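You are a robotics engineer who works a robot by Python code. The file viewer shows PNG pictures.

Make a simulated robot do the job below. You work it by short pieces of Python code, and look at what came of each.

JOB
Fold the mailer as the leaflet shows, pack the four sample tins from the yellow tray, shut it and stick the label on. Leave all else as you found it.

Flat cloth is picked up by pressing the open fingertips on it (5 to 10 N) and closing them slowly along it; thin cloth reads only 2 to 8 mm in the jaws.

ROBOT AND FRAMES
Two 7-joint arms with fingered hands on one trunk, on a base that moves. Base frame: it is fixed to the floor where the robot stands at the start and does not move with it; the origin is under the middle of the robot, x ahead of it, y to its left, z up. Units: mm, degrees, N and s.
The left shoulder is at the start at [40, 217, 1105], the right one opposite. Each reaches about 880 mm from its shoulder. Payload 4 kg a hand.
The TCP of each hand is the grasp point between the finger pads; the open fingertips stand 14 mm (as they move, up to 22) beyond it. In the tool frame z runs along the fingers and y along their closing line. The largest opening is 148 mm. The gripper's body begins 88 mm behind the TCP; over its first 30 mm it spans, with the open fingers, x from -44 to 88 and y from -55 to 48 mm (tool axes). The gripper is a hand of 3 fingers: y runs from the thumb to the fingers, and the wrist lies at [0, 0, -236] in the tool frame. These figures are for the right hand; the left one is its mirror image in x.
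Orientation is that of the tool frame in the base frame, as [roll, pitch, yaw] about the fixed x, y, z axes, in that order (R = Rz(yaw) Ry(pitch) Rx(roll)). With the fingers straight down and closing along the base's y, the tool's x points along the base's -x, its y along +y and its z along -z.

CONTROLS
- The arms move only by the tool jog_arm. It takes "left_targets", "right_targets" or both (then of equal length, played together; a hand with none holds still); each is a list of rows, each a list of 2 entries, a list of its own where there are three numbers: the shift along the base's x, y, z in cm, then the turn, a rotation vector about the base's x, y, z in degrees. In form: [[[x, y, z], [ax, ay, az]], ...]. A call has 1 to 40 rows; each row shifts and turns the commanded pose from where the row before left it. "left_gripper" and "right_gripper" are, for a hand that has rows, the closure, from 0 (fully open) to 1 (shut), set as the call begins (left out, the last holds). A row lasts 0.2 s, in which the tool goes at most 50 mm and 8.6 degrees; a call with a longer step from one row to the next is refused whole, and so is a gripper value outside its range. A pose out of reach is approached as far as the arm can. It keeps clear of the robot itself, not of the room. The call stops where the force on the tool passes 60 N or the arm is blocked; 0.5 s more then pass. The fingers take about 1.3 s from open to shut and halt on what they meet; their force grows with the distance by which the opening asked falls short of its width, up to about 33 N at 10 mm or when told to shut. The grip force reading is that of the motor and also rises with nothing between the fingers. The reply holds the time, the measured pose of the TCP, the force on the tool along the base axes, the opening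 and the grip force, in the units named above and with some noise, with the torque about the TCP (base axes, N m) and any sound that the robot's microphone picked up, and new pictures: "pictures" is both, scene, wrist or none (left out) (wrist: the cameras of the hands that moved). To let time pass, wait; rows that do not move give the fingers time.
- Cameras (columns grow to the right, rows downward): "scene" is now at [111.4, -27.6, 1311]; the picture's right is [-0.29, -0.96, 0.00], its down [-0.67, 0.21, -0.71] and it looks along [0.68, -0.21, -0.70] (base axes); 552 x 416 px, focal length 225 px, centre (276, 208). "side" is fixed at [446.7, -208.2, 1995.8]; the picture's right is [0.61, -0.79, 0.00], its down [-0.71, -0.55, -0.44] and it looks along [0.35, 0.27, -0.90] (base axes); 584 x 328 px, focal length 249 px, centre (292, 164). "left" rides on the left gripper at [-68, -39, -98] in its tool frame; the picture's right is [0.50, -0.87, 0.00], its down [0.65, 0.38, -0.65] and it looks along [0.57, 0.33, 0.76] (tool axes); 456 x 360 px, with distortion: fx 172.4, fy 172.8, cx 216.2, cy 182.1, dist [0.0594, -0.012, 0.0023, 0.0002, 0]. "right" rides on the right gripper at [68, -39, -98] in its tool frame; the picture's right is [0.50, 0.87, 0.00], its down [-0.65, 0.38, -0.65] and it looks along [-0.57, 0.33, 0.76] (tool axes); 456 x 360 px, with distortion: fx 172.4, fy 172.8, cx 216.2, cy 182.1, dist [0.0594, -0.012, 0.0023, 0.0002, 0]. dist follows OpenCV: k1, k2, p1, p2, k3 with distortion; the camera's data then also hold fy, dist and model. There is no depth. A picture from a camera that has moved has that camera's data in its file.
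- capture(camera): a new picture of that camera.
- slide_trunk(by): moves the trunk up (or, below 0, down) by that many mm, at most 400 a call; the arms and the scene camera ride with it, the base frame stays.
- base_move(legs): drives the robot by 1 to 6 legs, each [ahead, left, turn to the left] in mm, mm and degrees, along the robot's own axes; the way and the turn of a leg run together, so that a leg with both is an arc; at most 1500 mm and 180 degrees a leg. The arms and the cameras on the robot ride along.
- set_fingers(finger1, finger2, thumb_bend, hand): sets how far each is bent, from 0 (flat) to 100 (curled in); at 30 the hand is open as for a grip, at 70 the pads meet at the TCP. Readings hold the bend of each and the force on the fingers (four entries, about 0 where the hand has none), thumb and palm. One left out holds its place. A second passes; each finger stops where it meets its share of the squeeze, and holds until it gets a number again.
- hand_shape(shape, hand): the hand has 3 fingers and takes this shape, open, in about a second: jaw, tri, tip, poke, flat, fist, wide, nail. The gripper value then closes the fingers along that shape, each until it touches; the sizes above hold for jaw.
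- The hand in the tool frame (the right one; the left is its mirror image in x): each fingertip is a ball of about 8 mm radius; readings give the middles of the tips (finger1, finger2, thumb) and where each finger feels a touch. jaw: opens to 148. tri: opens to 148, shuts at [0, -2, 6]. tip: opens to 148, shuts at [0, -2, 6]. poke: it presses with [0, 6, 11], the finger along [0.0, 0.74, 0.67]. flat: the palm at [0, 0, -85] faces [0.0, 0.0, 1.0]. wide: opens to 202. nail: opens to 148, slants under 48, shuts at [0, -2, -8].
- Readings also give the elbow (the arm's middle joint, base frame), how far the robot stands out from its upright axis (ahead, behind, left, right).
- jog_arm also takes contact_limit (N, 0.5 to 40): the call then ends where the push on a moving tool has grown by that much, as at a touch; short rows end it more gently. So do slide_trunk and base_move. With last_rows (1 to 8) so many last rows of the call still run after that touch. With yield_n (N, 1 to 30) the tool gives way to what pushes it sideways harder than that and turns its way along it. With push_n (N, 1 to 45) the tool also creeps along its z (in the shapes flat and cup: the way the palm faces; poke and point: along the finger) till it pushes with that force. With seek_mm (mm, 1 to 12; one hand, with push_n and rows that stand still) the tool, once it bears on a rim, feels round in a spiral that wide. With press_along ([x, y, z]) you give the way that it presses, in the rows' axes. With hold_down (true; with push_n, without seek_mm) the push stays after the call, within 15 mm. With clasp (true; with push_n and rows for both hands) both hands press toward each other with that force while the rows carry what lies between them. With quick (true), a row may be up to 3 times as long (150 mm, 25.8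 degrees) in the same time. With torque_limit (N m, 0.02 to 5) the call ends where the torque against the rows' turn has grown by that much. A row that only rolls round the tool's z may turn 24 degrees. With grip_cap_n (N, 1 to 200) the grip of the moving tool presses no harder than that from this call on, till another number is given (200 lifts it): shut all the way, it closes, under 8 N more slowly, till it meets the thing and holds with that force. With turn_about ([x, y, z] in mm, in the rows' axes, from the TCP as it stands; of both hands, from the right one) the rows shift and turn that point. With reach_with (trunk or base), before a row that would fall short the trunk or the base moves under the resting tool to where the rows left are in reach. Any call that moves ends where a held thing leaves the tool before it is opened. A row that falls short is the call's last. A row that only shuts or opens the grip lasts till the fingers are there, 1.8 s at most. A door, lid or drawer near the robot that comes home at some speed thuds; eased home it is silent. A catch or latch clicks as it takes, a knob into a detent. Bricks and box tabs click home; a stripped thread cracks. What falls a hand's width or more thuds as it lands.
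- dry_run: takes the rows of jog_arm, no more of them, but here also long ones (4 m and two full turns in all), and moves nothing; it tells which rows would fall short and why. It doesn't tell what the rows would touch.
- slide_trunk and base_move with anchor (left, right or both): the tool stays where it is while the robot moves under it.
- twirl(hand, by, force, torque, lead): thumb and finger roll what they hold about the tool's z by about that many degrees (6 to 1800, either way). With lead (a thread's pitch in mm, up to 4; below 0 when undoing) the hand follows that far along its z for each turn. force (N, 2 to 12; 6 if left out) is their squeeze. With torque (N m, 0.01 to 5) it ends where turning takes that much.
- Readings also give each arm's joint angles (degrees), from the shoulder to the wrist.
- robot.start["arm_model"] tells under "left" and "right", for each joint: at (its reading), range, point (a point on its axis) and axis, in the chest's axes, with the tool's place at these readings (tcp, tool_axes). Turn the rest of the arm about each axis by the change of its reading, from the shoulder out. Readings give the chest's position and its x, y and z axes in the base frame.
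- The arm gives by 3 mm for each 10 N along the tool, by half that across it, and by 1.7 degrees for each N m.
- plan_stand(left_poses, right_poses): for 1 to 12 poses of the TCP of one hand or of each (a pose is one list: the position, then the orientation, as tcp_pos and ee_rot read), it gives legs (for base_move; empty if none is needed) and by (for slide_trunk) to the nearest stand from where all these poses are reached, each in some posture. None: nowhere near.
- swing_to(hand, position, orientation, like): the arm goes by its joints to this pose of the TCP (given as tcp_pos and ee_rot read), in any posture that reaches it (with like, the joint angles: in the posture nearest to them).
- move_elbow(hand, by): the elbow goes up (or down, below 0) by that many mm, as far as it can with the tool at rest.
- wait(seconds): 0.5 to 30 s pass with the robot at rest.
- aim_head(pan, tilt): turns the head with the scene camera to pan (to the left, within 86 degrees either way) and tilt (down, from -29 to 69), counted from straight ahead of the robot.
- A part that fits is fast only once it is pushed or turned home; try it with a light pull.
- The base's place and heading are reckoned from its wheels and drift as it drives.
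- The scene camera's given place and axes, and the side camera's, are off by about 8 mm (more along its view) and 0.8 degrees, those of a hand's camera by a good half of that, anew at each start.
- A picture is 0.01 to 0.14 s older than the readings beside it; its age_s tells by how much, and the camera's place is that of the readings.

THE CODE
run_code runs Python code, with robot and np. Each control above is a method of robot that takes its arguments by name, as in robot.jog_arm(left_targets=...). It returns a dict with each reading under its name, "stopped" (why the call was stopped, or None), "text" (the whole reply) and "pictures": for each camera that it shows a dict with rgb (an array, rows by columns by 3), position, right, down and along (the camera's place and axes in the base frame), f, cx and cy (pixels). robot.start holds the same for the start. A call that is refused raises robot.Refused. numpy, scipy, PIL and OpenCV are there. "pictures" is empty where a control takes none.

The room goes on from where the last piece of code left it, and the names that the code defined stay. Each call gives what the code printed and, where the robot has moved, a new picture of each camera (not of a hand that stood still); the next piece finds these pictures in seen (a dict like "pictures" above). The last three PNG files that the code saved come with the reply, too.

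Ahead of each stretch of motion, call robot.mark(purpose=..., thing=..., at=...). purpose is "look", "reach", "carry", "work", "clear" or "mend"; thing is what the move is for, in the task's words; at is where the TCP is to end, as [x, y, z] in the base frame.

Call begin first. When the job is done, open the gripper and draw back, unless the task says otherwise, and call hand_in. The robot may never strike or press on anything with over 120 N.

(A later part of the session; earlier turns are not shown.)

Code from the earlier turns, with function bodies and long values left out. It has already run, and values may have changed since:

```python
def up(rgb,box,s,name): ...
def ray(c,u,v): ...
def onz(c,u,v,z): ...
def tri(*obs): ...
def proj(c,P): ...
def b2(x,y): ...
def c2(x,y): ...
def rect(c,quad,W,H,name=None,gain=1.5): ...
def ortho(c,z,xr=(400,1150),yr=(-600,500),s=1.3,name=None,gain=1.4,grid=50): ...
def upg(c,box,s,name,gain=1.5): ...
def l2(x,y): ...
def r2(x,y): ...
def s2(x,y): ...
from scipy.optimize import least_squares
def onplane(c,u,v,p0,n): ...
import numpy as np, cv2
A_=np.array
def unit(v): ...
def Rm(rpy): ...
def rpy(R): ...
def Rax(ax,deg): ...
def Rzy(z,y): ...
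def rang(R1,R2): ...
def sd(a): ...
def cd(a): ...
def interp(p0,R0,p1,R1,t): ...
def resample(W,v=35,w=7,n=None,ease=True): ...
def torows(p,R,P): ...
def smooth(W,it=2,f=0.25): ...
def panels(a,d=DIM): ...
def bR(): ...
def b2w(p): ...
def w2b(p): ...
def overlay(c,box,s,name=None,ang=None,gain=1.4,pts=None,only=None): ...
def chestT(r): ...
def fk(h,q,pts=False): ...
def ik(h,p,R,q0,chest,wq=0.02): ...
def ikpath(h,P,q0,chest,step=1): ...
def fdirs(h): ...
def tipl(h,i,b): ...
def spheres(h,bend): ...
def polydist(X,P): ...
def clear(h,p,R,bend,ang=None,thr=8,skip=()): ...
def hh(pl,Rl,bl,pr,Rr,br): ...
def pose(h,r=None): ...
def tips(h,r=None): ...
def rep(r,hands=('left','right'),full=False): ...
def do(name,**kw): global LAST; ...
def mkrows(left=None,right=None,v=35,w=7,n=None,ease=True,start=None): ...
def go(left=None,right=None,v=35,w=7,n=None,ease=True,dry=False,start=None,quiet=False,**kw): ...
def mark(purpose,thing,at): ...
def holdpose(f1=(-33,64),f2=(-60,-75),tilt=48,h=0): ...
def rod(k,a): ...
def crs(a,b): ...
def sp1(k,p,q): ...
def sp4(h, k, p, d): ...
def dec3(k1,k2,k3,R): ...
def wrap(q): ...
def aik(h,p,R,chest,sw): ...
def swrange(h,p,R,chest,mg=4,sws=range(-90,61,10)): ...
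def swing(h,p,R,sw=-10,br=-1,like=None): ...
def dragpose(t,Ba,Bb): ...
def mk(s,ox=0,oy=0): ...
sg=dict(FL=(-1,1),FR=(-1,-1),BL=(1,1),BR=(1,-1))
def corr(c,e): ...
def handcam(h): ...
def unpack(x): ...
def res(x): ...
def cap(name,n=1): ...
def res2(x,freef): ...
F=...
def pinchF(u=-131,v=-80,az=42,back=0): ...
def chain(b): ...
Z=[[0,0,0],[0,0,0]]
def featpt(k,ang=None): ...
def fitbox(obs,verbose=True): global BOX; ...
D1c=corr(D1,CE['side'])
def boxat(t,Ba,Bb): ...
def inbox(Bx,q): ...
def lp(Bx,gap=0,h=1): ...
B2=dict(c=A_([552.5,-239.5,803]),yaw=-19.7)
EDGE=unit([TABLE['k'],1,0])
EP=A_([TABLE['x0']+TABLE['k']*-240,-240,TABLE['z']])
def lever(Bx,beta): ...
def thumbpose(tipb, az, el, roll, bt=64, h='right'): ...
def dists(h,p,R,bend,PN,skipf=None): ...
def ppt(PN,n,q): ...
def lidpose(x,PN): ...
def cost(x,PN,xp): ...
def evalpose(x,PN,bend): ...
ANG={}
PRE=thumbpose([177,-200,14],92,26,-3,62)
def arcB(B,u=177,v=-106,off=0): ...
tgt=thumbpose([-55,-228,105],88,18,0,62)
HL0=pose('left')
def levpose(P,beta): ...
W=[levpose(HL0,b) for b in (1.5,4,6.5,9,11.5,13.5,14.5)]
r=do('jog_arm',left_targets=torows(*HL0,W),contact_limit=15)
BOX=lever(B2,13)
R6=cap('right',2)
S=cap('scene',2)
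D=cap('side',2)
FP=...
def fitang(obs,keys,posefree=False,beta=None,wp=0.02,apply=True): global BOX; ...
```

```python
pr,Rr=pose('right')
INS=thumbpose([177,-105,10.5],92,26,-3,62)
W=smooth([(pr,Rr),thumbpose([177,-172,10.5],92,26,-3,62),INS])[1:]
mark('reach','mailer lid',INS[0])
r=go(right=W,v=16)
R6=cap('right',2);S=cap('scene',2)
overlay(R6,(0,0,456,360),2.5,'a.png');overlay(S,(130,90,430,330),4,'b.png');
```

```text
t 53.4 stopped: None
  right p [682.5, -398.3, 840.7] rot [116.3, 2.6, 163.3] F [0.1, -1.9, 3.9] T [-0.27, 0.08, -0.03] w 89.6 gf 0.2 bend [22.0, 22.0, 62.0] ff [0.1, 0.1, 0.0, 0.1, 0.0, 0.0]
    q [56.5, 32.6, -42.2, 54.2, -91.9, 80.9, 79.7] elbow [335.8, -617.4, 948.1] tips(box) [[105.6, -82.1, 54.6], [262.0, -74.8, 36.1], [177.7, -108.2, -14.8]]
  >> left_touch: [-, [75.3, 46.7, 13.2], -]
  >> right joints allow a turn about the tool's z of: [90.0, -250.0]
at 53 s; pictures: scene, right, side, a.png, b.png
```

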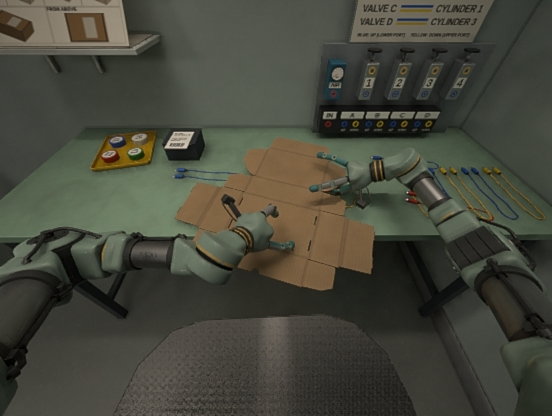

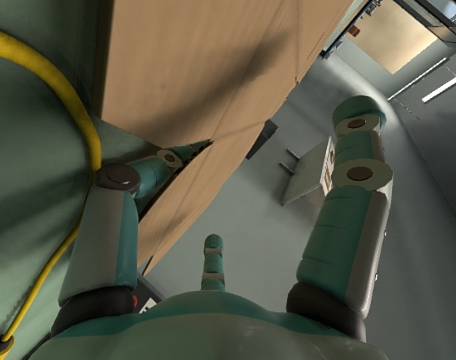

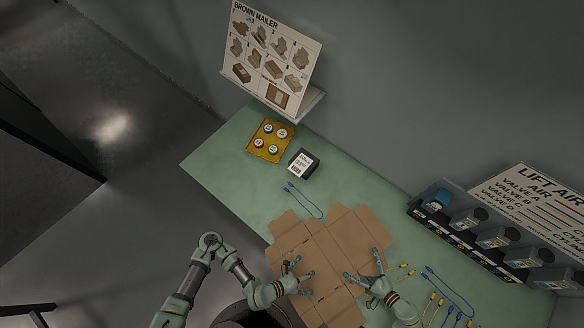

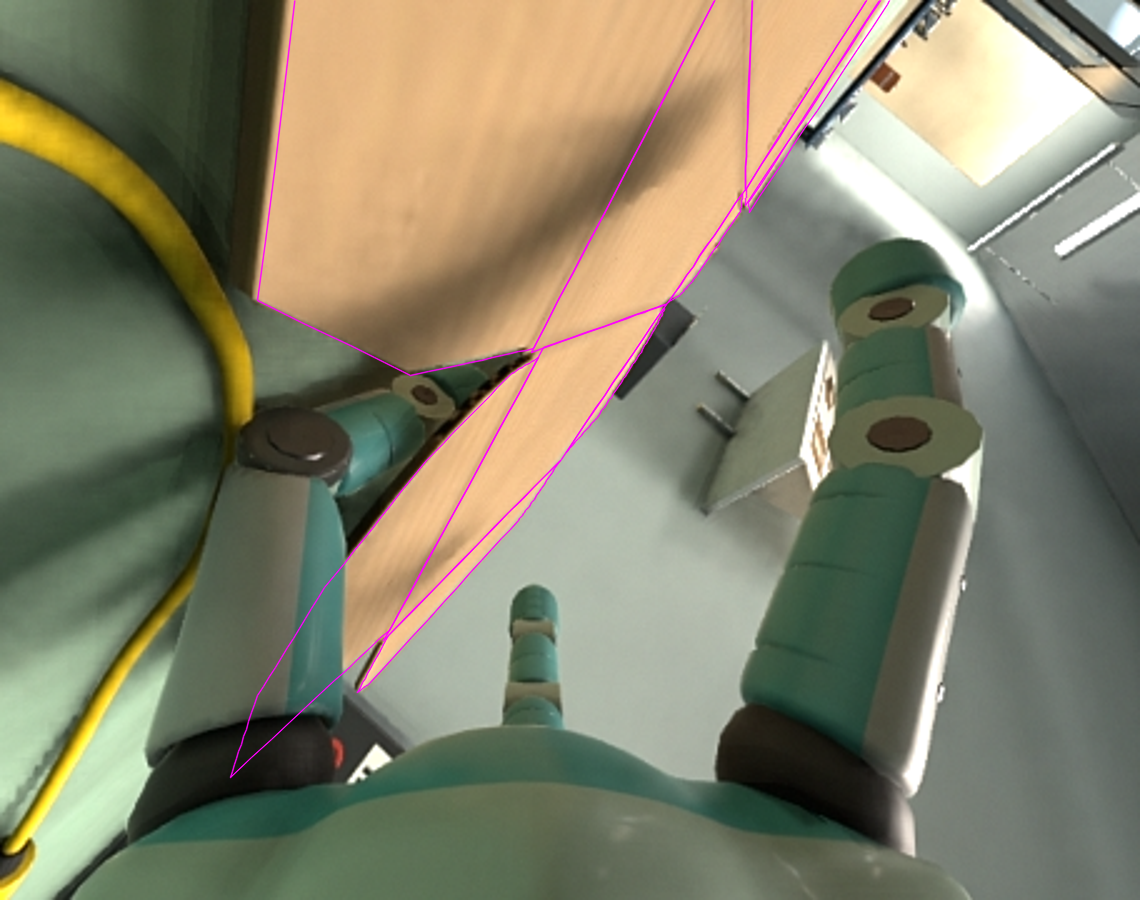

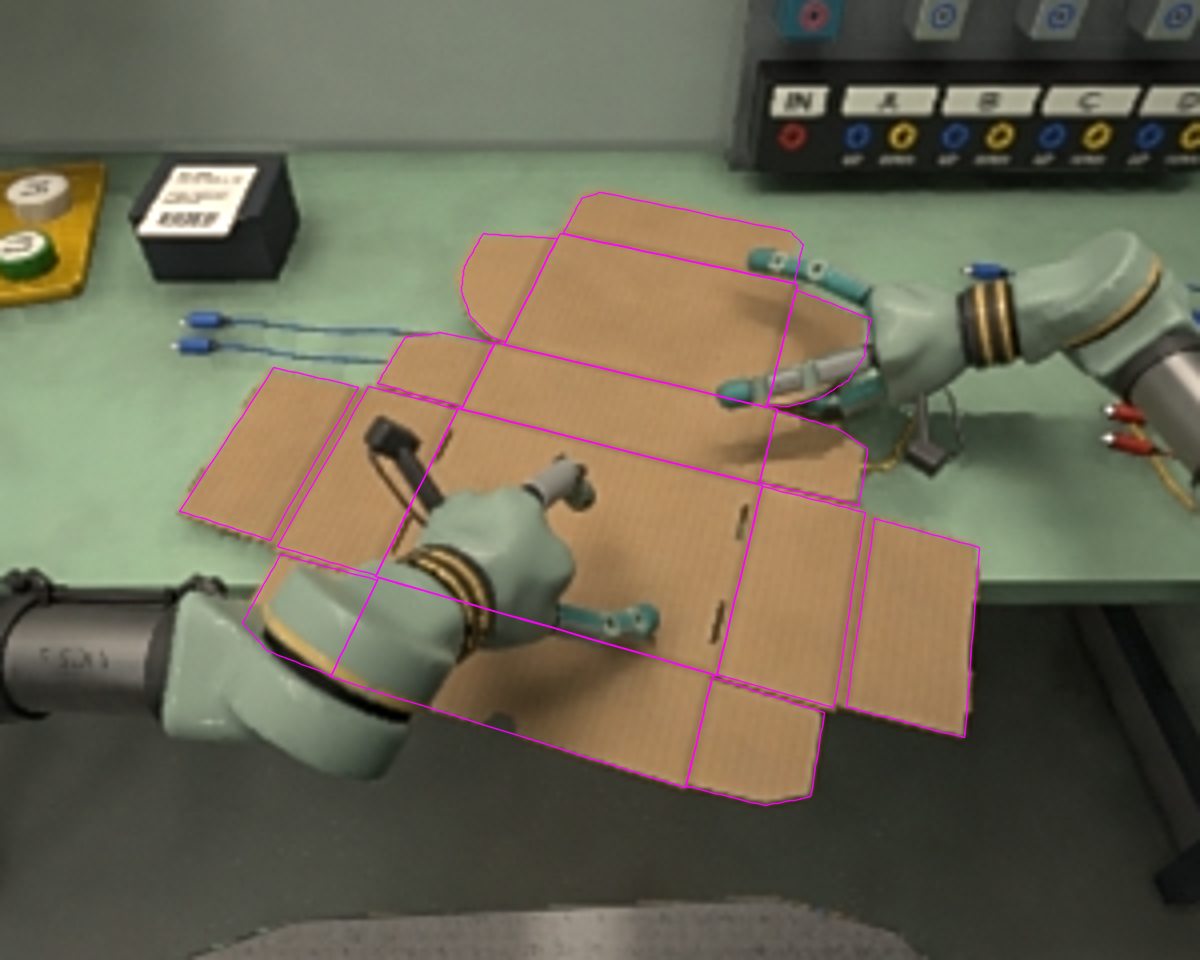

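```python
D=cap('side',4);S=cap('scene',4)
ortho(D,804,xr=(520,900),yr=(-720,-380),s=3,grid=20,name='a.png');ortho(D1c,804,xr=(520,900),yr=(-720,-380),s=3,grid=20,name='b.png')
ortho(R6,804,xr=(520,900),yr=(-720,-380),s=3,grid=20,name='c.png');
```

```text
at 53 s; pictures: a.png, b.png, c.png
```

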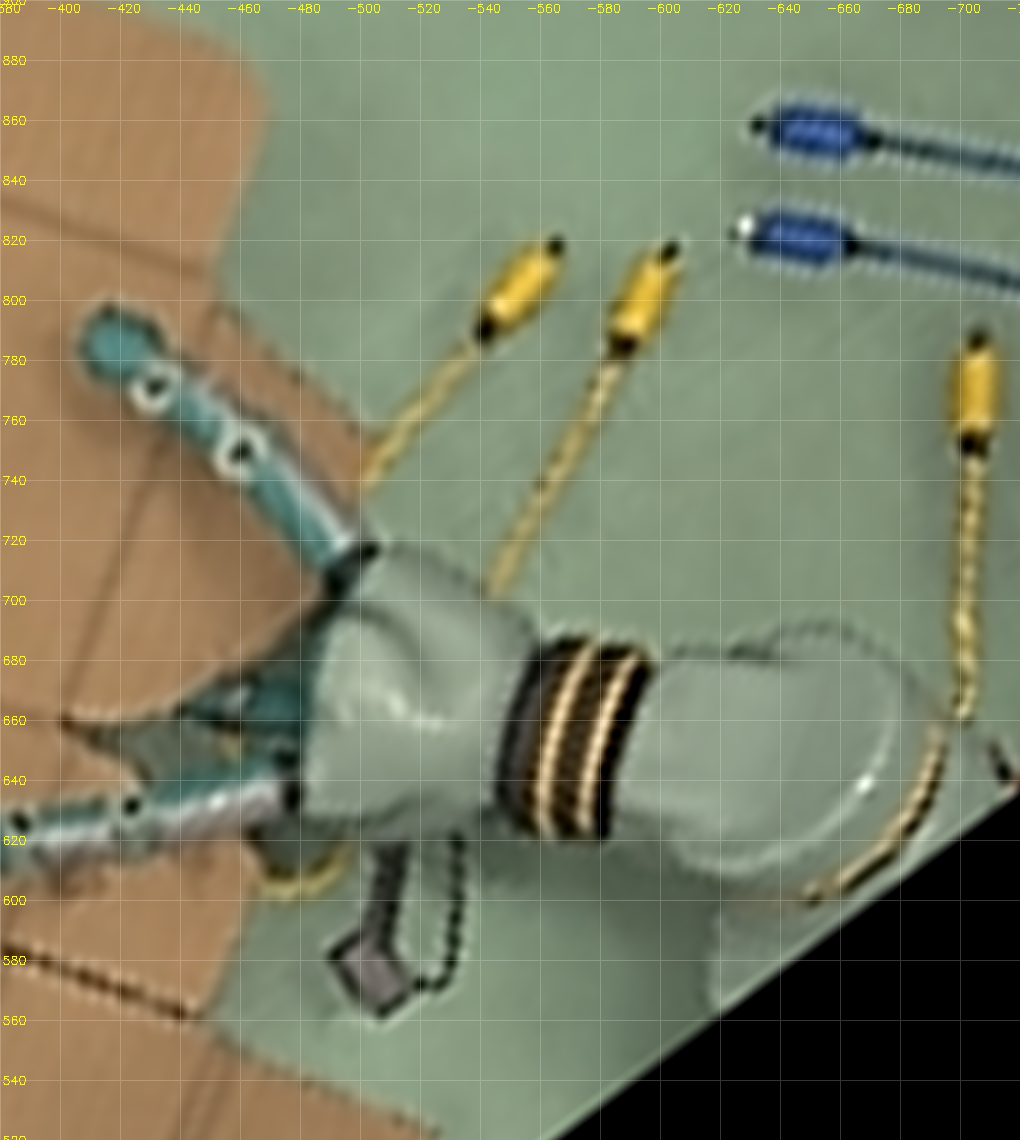

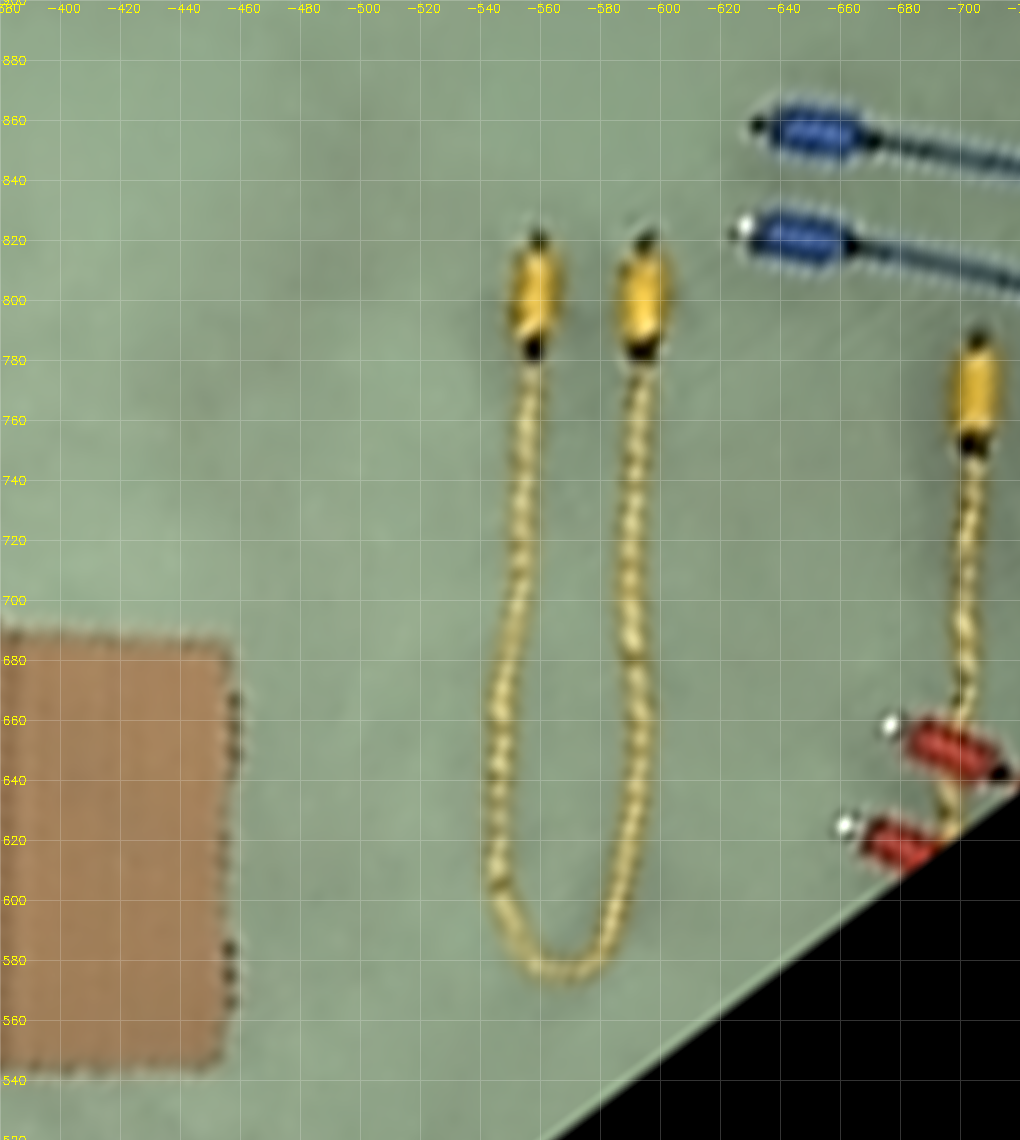

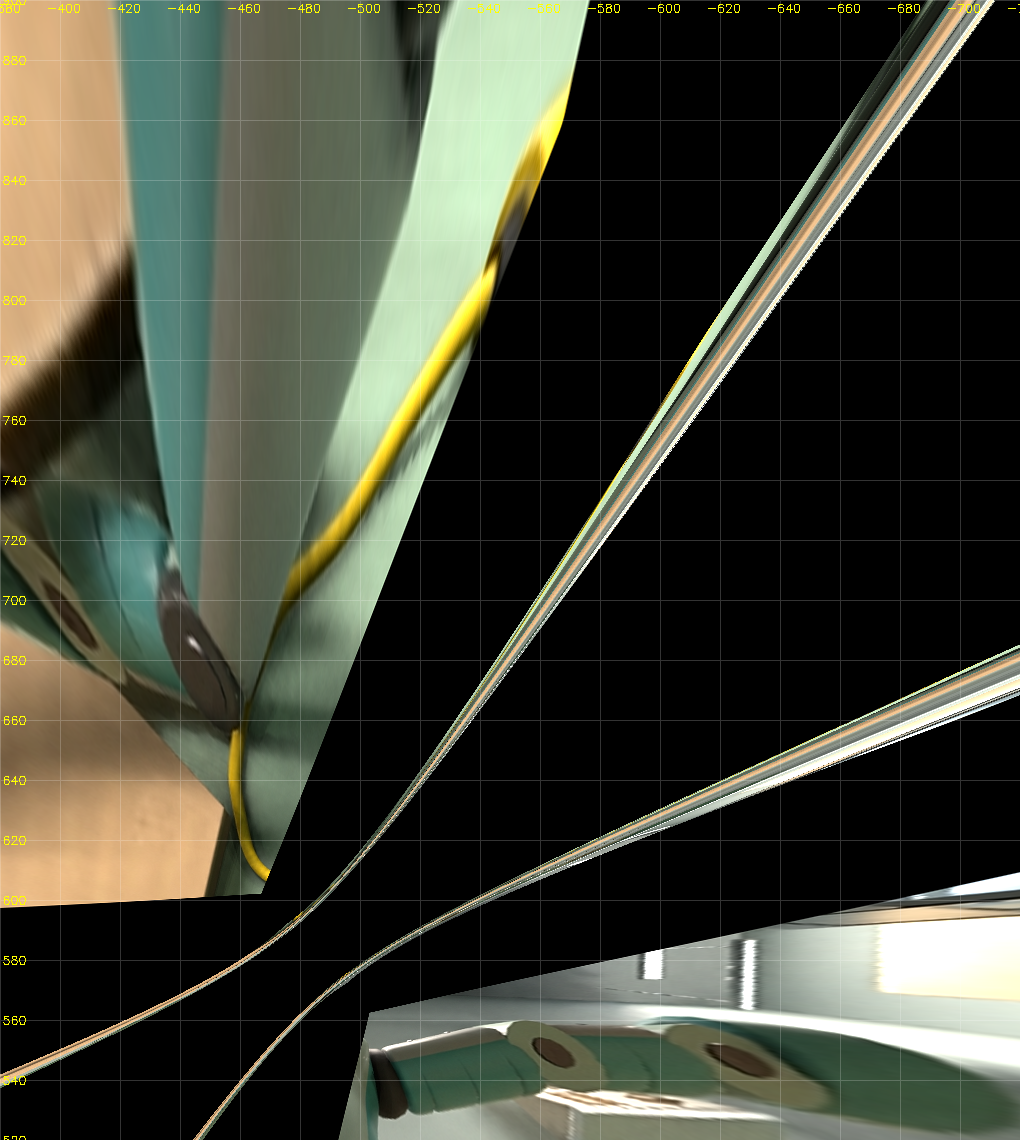

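```python
pr,Rr=pose('right')
tg=pr+A_([-31,-89,-1.0])
mark('mend','yellow cord',tg)
r=go(right=[(tg,Rr)],v=16)
D=cap('side',4);R6=cap('right',2)
ortho(D,804,xr=(520,900),yr=(-720,-380),s=3,grid=20,name='a.png')
ortho(R6,804,xr=(520,900),yr=(-720,-380),s=3,grid=20,name='c.png');
```

```text
t 55.3 stopped: None
  right p [652.3, -483.6, 840.7] rot [116.0, 2.9, 163.3] F [0.1, 3.2, 5.1] T [-0.17, 0.06, 0.03] w 87.9 gf 0.1 bend [22.0, 22.0, 63.0] ff [0.1, 0.0, 0.0, 0.0, 0.0, 0.0]
    q [53.9, 40.3, -39.3, 52.8, -90.0, 89.5, 69.9] elbow [305.9, -657.7, 951.9] tips(box) [[106.0, -172.7, 59.1], [262.5, -165.4, 41.4], [178.6, -197.7, -7.8]]
  >> left_touch: [-, [75.0, 45.5, 12.4], -]
  >> right joints allow a turn about the tool's z of: [100.0, -240.0]
at 55 s; pictures: scene, right, side, a.png, c.png
```

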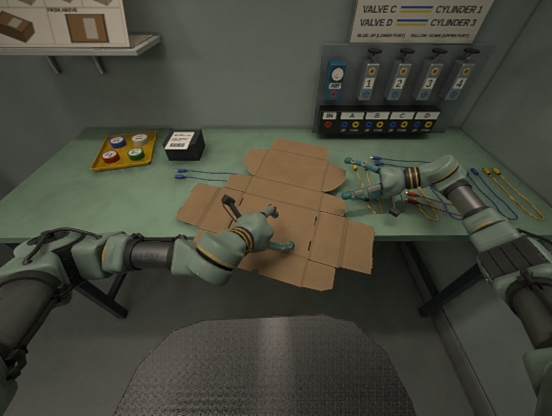

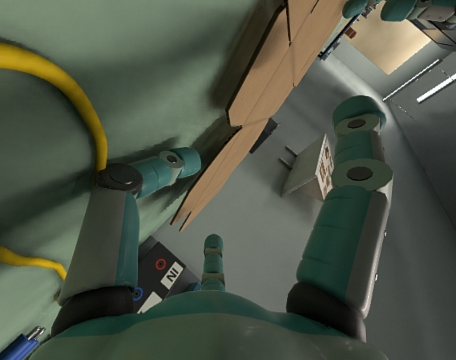

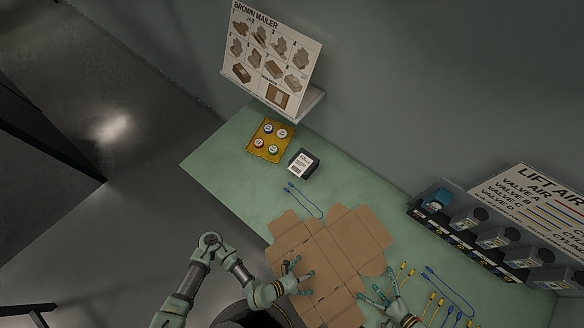

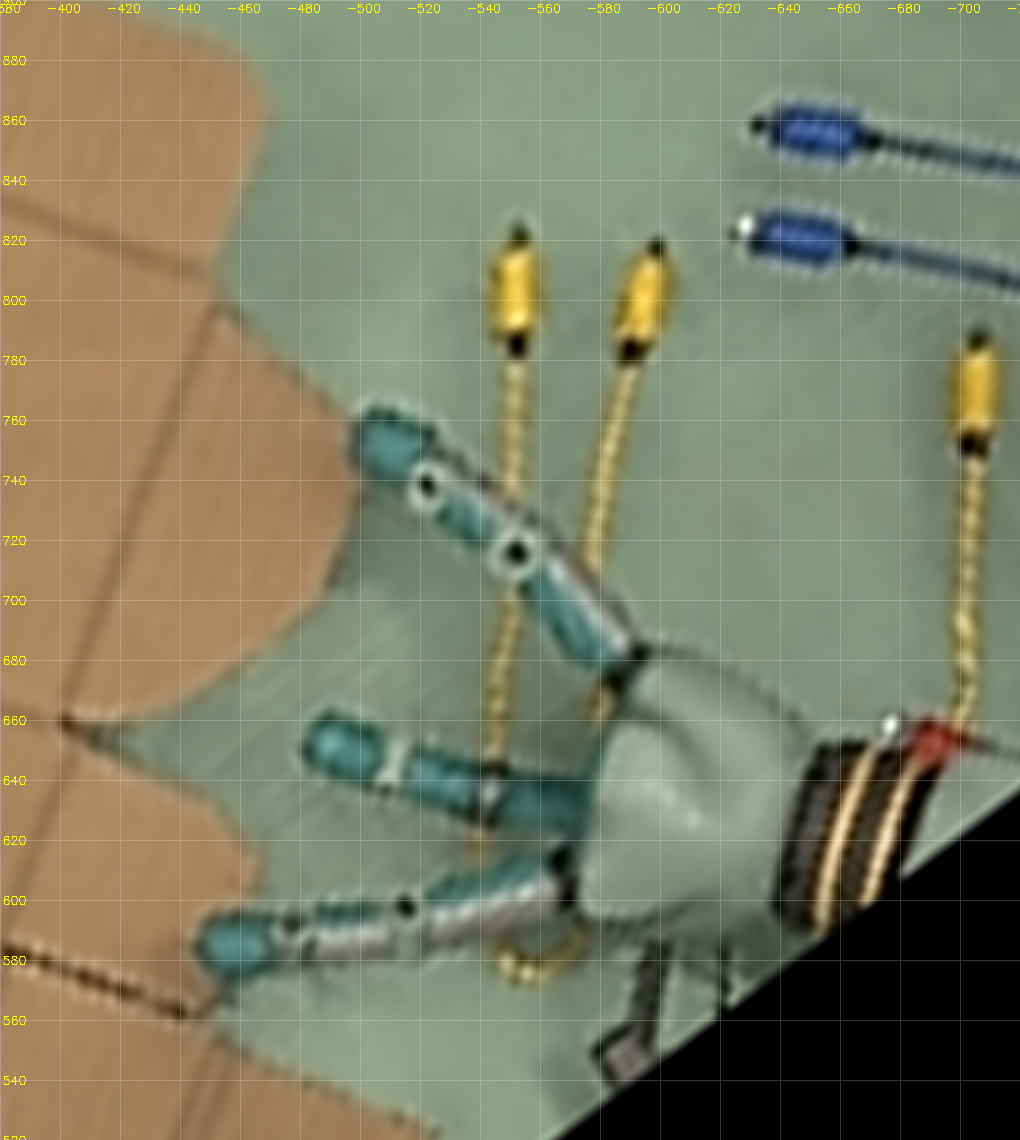

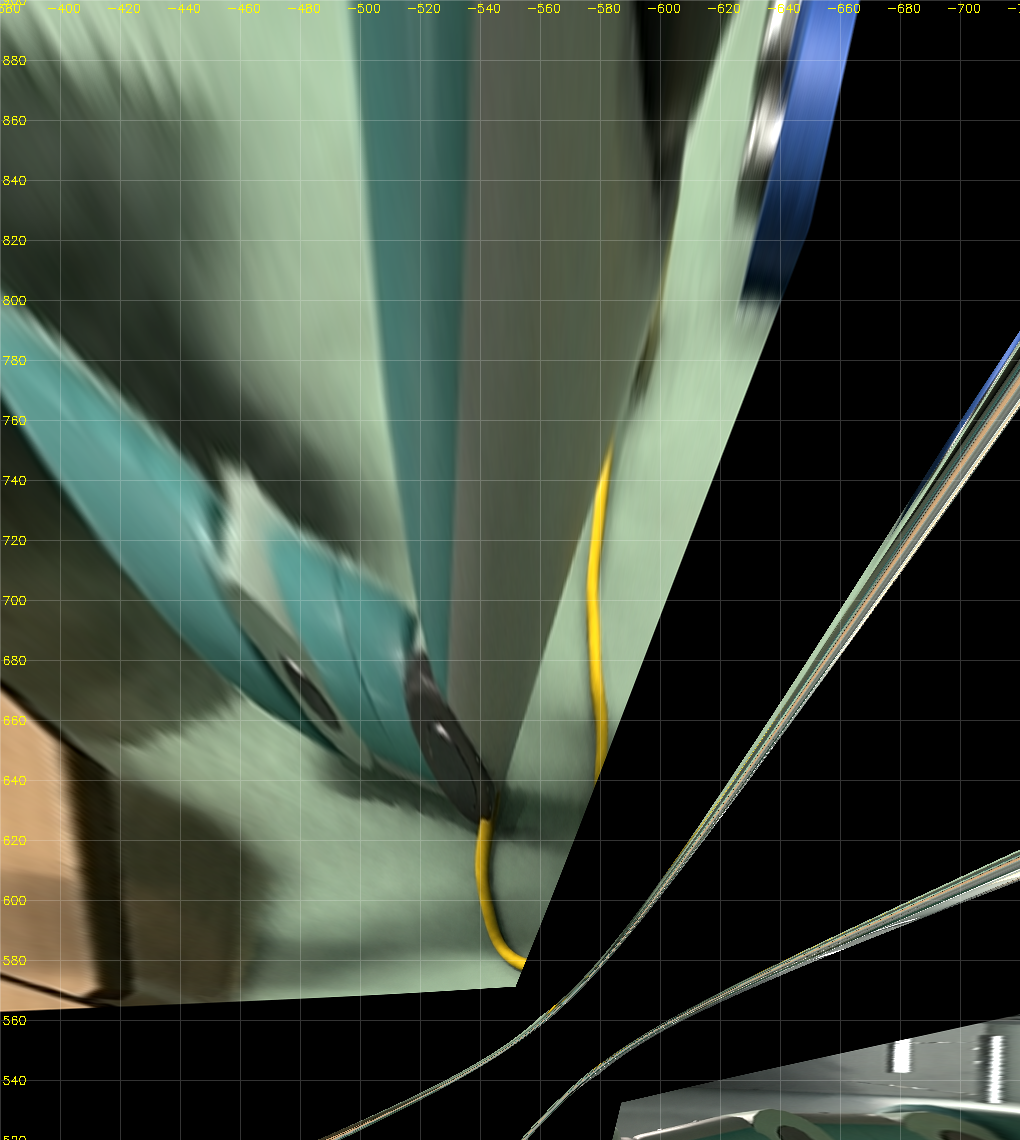

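```python
CMD={}
def cpose(h): return CMD.get(h) or pose(h)
def mkrows(left=None,right=None,v=35,w=7,n=None,ease=True,start=None):
    Ws={h:[(start or {}).get(h) or cpose(h)]+list(W) for h,W in (('left',left),('right',right)) if W}
    if n is None: n=max(len(resample(W,v,w,None,ease)) for W in Ws.values())
    PP={h:resample(W,v,w,n,ease) for h,W in Ws.items()}
    return {h+'_targets':torows(*Ws[h][0],PP[h]) for h in Ws},PP
def play(left=None,right=None,quiet=False,check=False,**kw):
    PP={h:P for h,P in (('left',left),('right',right)) if P}
    rows={h+'_targets':torows(*cpose(h),P) for h,P in PP.items()}
    if check:
        d=robot.dry_run(**rows)
        if 'every row is in reach' not in d['text']: print('NOT RUN:',d['text']);return None
    r=do('jog_arm',**rows,**kw)
    for h,P in PP.items():
        CMD[h]=P[-1] if (r['stopped'] is None and 'push_n' not in kw and 'yield_n' not in kw) else None
    if not quiet:
        rep(r,list(PP))
        for h in PP:
            if CMD[h]: print('   cmd-meas',h,CMD[h][0]-pose(h)[0],round(rang(CMD[h][1],pose(h)[1]),1))
    return r
def go(left=None,right=None,v=35,w=7,n=None,ease=True,dry=False,quiet=False,check=False,**kw):
    rows,PP=mkrows(left,right,v,w,n,ease)
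    if dry:
        r=robot.dry_run(**rows);print('dry',len(list(rows.values())[0]),'rows:',r['text']);return PP
    return play(PP.get('left'),PP.get('right'),quiet,check,**kw)
pr,Rr=pose('right');CMD['right']=(pr+[0.3,-1,-2.9],Rr);CMD['left']=levpose(HL0,14.5)
W=[thumbpose([177,-198,24],92,28,-3,62),thumbpose([177,-182,22],92,28,-3,62),thumbpose([177,-168,12.5],92,28,-3,62),thumbpose([177,-150,10.5],92,27,-3,62),thumbpose([177,-125,10.5],92,26,-3,62),INS]
W=[W[0]]+W
mark('reach','mailer lid',INS[0])
r=play(right=W)
D=cap('side',4);R6=cap('right',2)
ortho(D,804,xr=(520,900),yr=(-720,-380),s=3,grid=20,name='a.png');overlay(R6,(0,0,456,360),2.5,'b.png');
```

```text
t 57.2 stopped: None
  right p [682.9, -397.7, 839.2] rot [116.2, 2.5, 163.9] F [0.2, 0.4, -0.2] T [-0.03, 0.0, -0.01] w 89.5 gf 0.1 bend [22.0, 22.0, 62.0] ff [0.1, 0.0, 0.1, 0.0, 0.0, 0.0]
    q [56.5, 31.9, -41.5, 52.9, -92.7, 82.6, 78.0] elbow [337.3, -611.8, 951.0] tips(box) [[105.4, -82.4, 53.3], [261.7, -73.5, 34.4], [178.0, -107.9, -16.4]]
  >> left_touch: [-, [75.4, 45.5, 12.9], -]
  >> right joints allow a turn about the tool's z of: [90.0, -250.0]
   cmd-meas right [-0.   0.9 -0.4] 0.4
at 57 s; pictures: scene, right, side, a.png, b.png
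```

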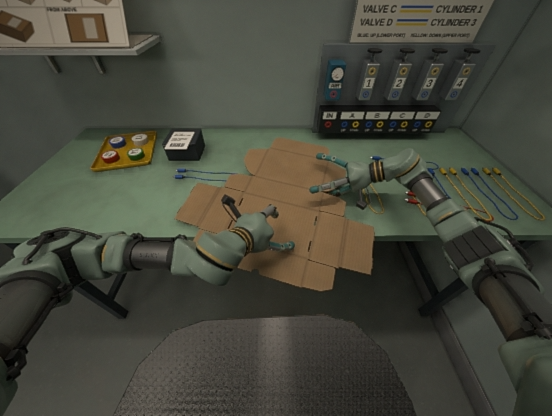

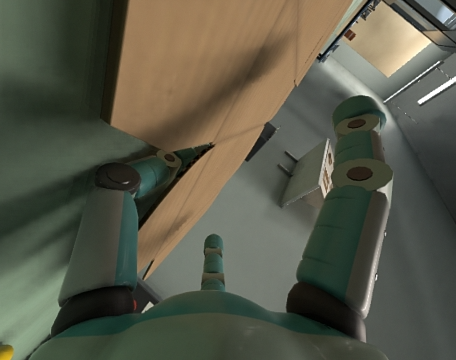

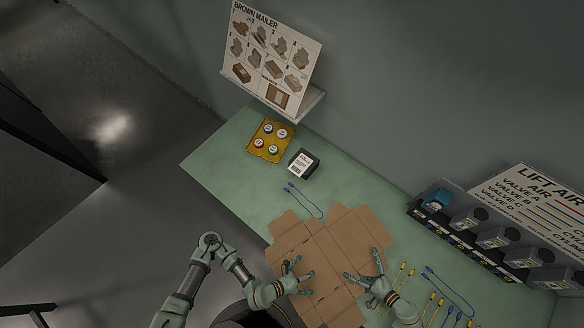

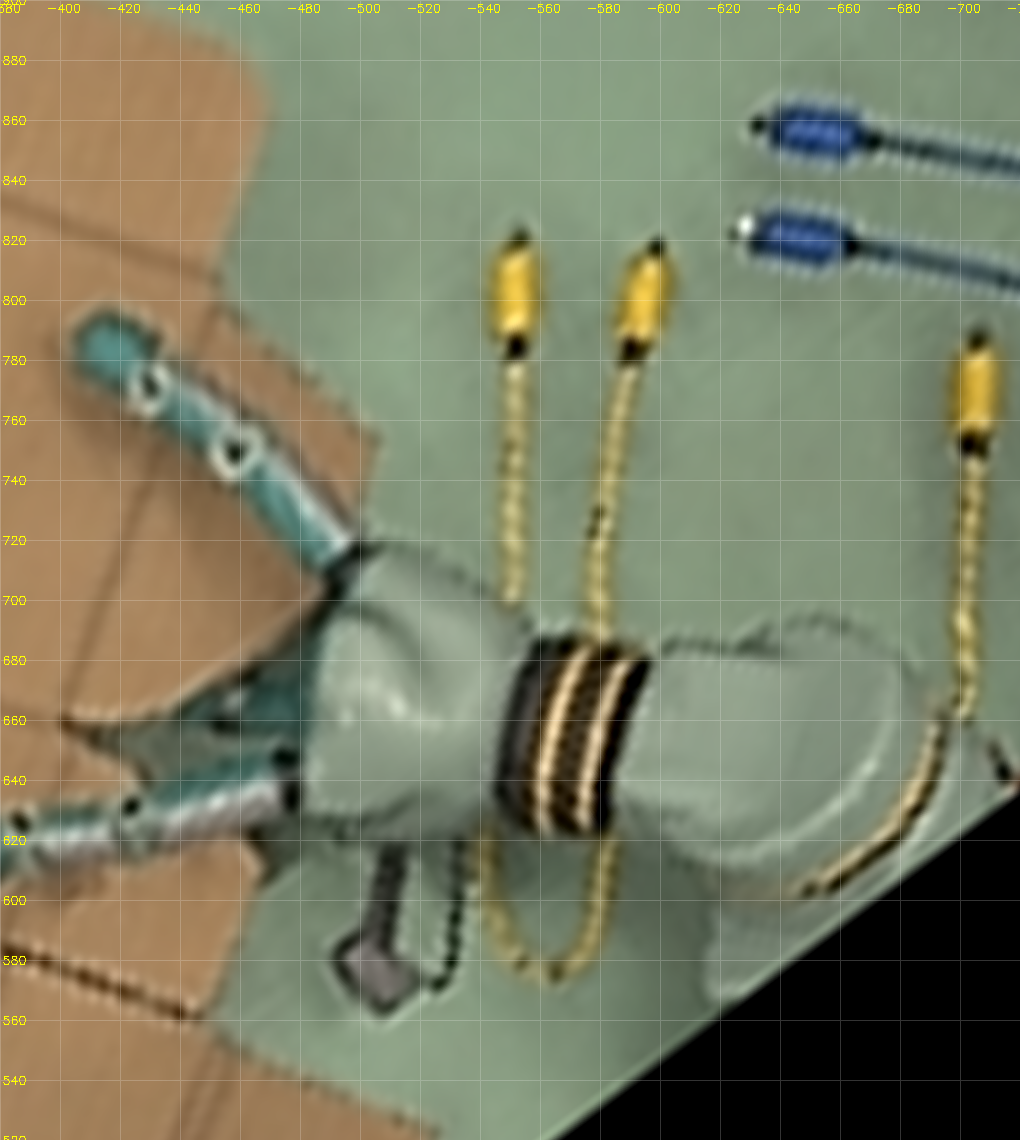

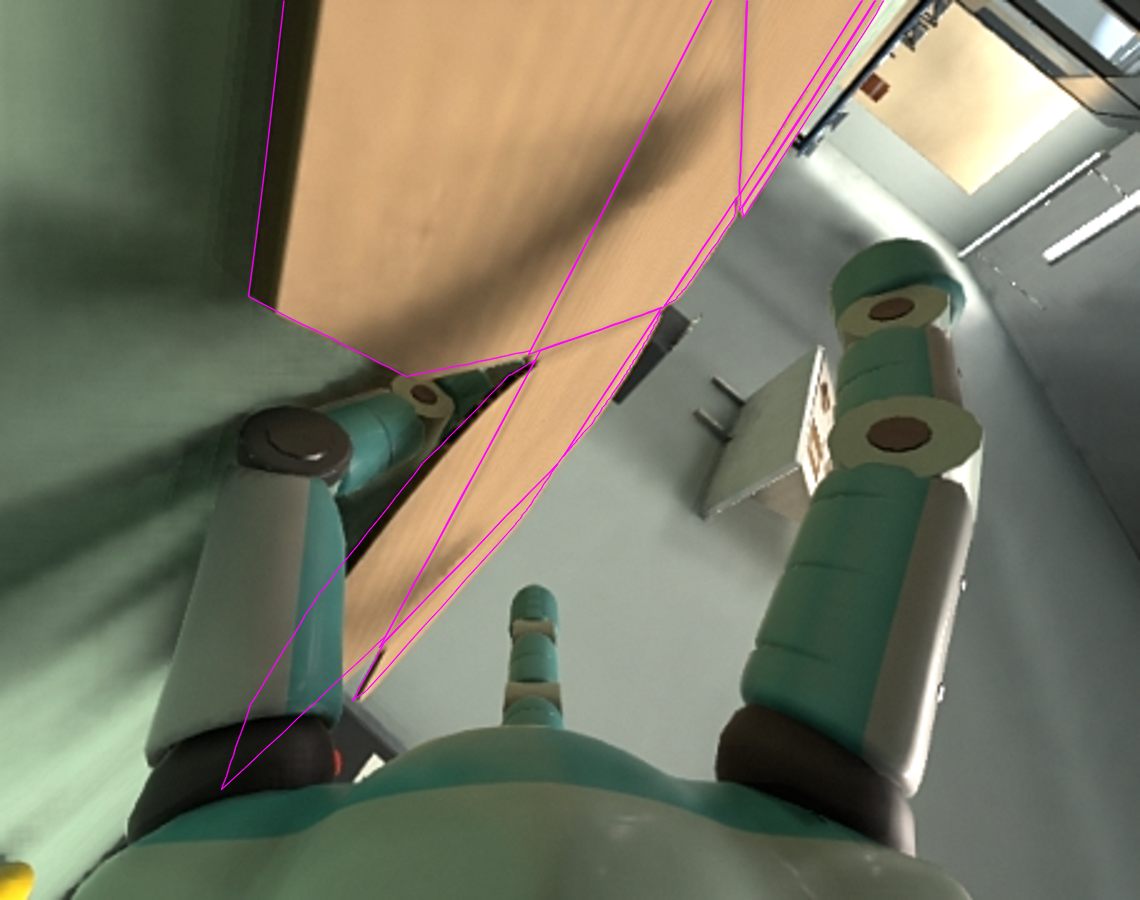

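```python
BOX=dict(c=B2['c']+[-0.5,-1,0],yaw=B2['yaw']);B2=dict(BOX);ANG={}
t1=HL0[0]+HL0[1]@tipl('left',0,30);t2=HL0[0]+HL0[1]@tipl('left',1,30)
ax=unit(np.cross(t2-t1,[0,0,1]));Q=Rax(ax,4.0)
HP=(t1+Q@(HL0[0]-t1)+[0,0,0.5],Q@HL0[1]);print((HP[0]+HP[1]@tipl('left',1,30))[2])
WL=[levpose(HL0,b) for b in (12.5,9,5.5,2)]+[HP,HP]
WR=[INS,INS,INS,arcB(11),arcB(12),arcB(12)]
mark('work','mailer back wall',arcB(110)[0])
r=play(left=WL,right=WR)
r=do('jog_arm',left_targets=[Z]*4,push_n=13,press_along=[0,0,-1],hold_down=True);rep(r,['left']);CMD['left']=None
r=play(right=[arcB(B) for B in (16,22,29,36,43,50,56,60)])
ANG={'B':60}
R6=cap('right',2);S=cap('scene',2);D=cap('side',2)
overlay(R6,(0,0,456,360),2.5,'a.png');overlay(S,(130,60,430,330),4,'b.png');overlay(D,(240,160,420,328),6,'c.png');
```

```text
823.964056289514
t 58.9 stopped: None
  left p [538.5, -234.4, 854.2] rot [-131.9, -3.7, -123.9] F [1.0, 0.6, 2.5] T [0.13, -0.02, 0.0] w 73.3 gf 0.8 bend [30.0, 30.0, 69.0] ff [1.3, 0.0, 0.0, 0.0, 0.1, 0.0]
    q [70.4, 29.1, -85.0, 122.2, 55.0, -80.6, -91.3] elbow [376.8, 150.3, 998.4] tips(box) [[-19.0, 74.3, 13.3], [-54.9, -64.0, 21.3], [-2.5, -1.7, 55.8]]
  right p [680.3, -399.3, 840.0] rot [115.2, 2.7, 163.6] F [0.2, 1.4, 3.6] T [-0.18, 0.03, -0.07] w 94.1 gf 2.3 bend [22.0, 22.0, 62.0] ff [0.1, 0.0, 0.0, 0.0, 4.6, 0.0]
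    q [55.7, 32.3, -40.6, 53.5, -91.9, 82.1, 77.8] elbow [334.5, -612.2, 944.3] tips(box) [[92.8, -89.7, 73.4], [250.1, -81.3, 81.6], [176.1, -110.1, 6.3]]
  >> left_touch: [[-76.7, 47.2, 11.5], -, -]
  >> right_touch: [-, -, [0.5, -61.6, -36.6]]
  >> left joints allow a turn about the tool's z of: [140.0, -250.0]
  >> right joints allow a turn about the tool's z of: [90.0, -240.0]
   cmd-meas left [ 0.2 -2.  -1.1] 0.5
   cmd-meas right [ 1.5  0.2 -0.5] 0.2
t 60.2 stopped: None
  left p [537.8, -236.7, 850.0] rot [-132.1, -3.0, -123.6] F [-3.1, 0.4, 9.3] T [0.68, -0.07, 0.26] w 72.3 gf 4.6 bend [30.0, 30.0, 69.0] ff [9.2, 0.1, 0.1, 0.0, 0.0, 0.1]
    q [70.1, 28.7, -85.3, 122.0, 54.4, -81.4, -90.8] elbow [375.0, 147.8, 996.0] tips(box) [[-17.8, 71.4, 10.9], [-54.5, -66.3, 16.3], [-2.4, -4.1, 51.5]]
  >> left_mean force: [-2.55, 0.08, 7.13]
  >> left_still pressing with: 13
  >> left_touch: [[-76.5, 45.1, 13.0], -, -]
  >> right_mean force: [0.72, -0.13, 0.75]
  >> right_touch: [-, -, [-0.2, -61.4, -36.6]]
  >> left joints allow a turn about the tool's z of: [140.0, -240.0]
t 62.4 stopped: None
  right p [624.9, -389.0, 905.5] rot [114.2, 41.4, -174.7] F [1.4, -1.1, -3.0] T [-0.02, 0.0, 0.0] w 90.9 gf 1.5 bend [22.0, 22.0, 62.0] ff [0.1, 0.0, 0.0, 0.0, 3.2, 0.0]
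    q [51.3, 37.8, -35.2, 70.0, -87.3, 85.5, 41.7] elbow [304.2, -645.0, 936.6] tips(box) [[32.3, -132.9, 80.9], [139.3, -83.7, 185.8], [135.0, -112.2, 84.0]]
  >> left_still pressing with: 13
  >> left_touch: [[-76.1, 43.0, 13.1], [74.7, 49.1, 11.2], -]
  >> right_touch: [-, -, [1.5, -19.1, 5.7]]
  >> right joints allow a turn about the tool's z of: [130.0, -210.0]
   cmd-meas right [ 2.1  1.7 -1.2] 0.2
at 62 s; pictures: scene, right, left, side, a.png, b.png, c.png
```

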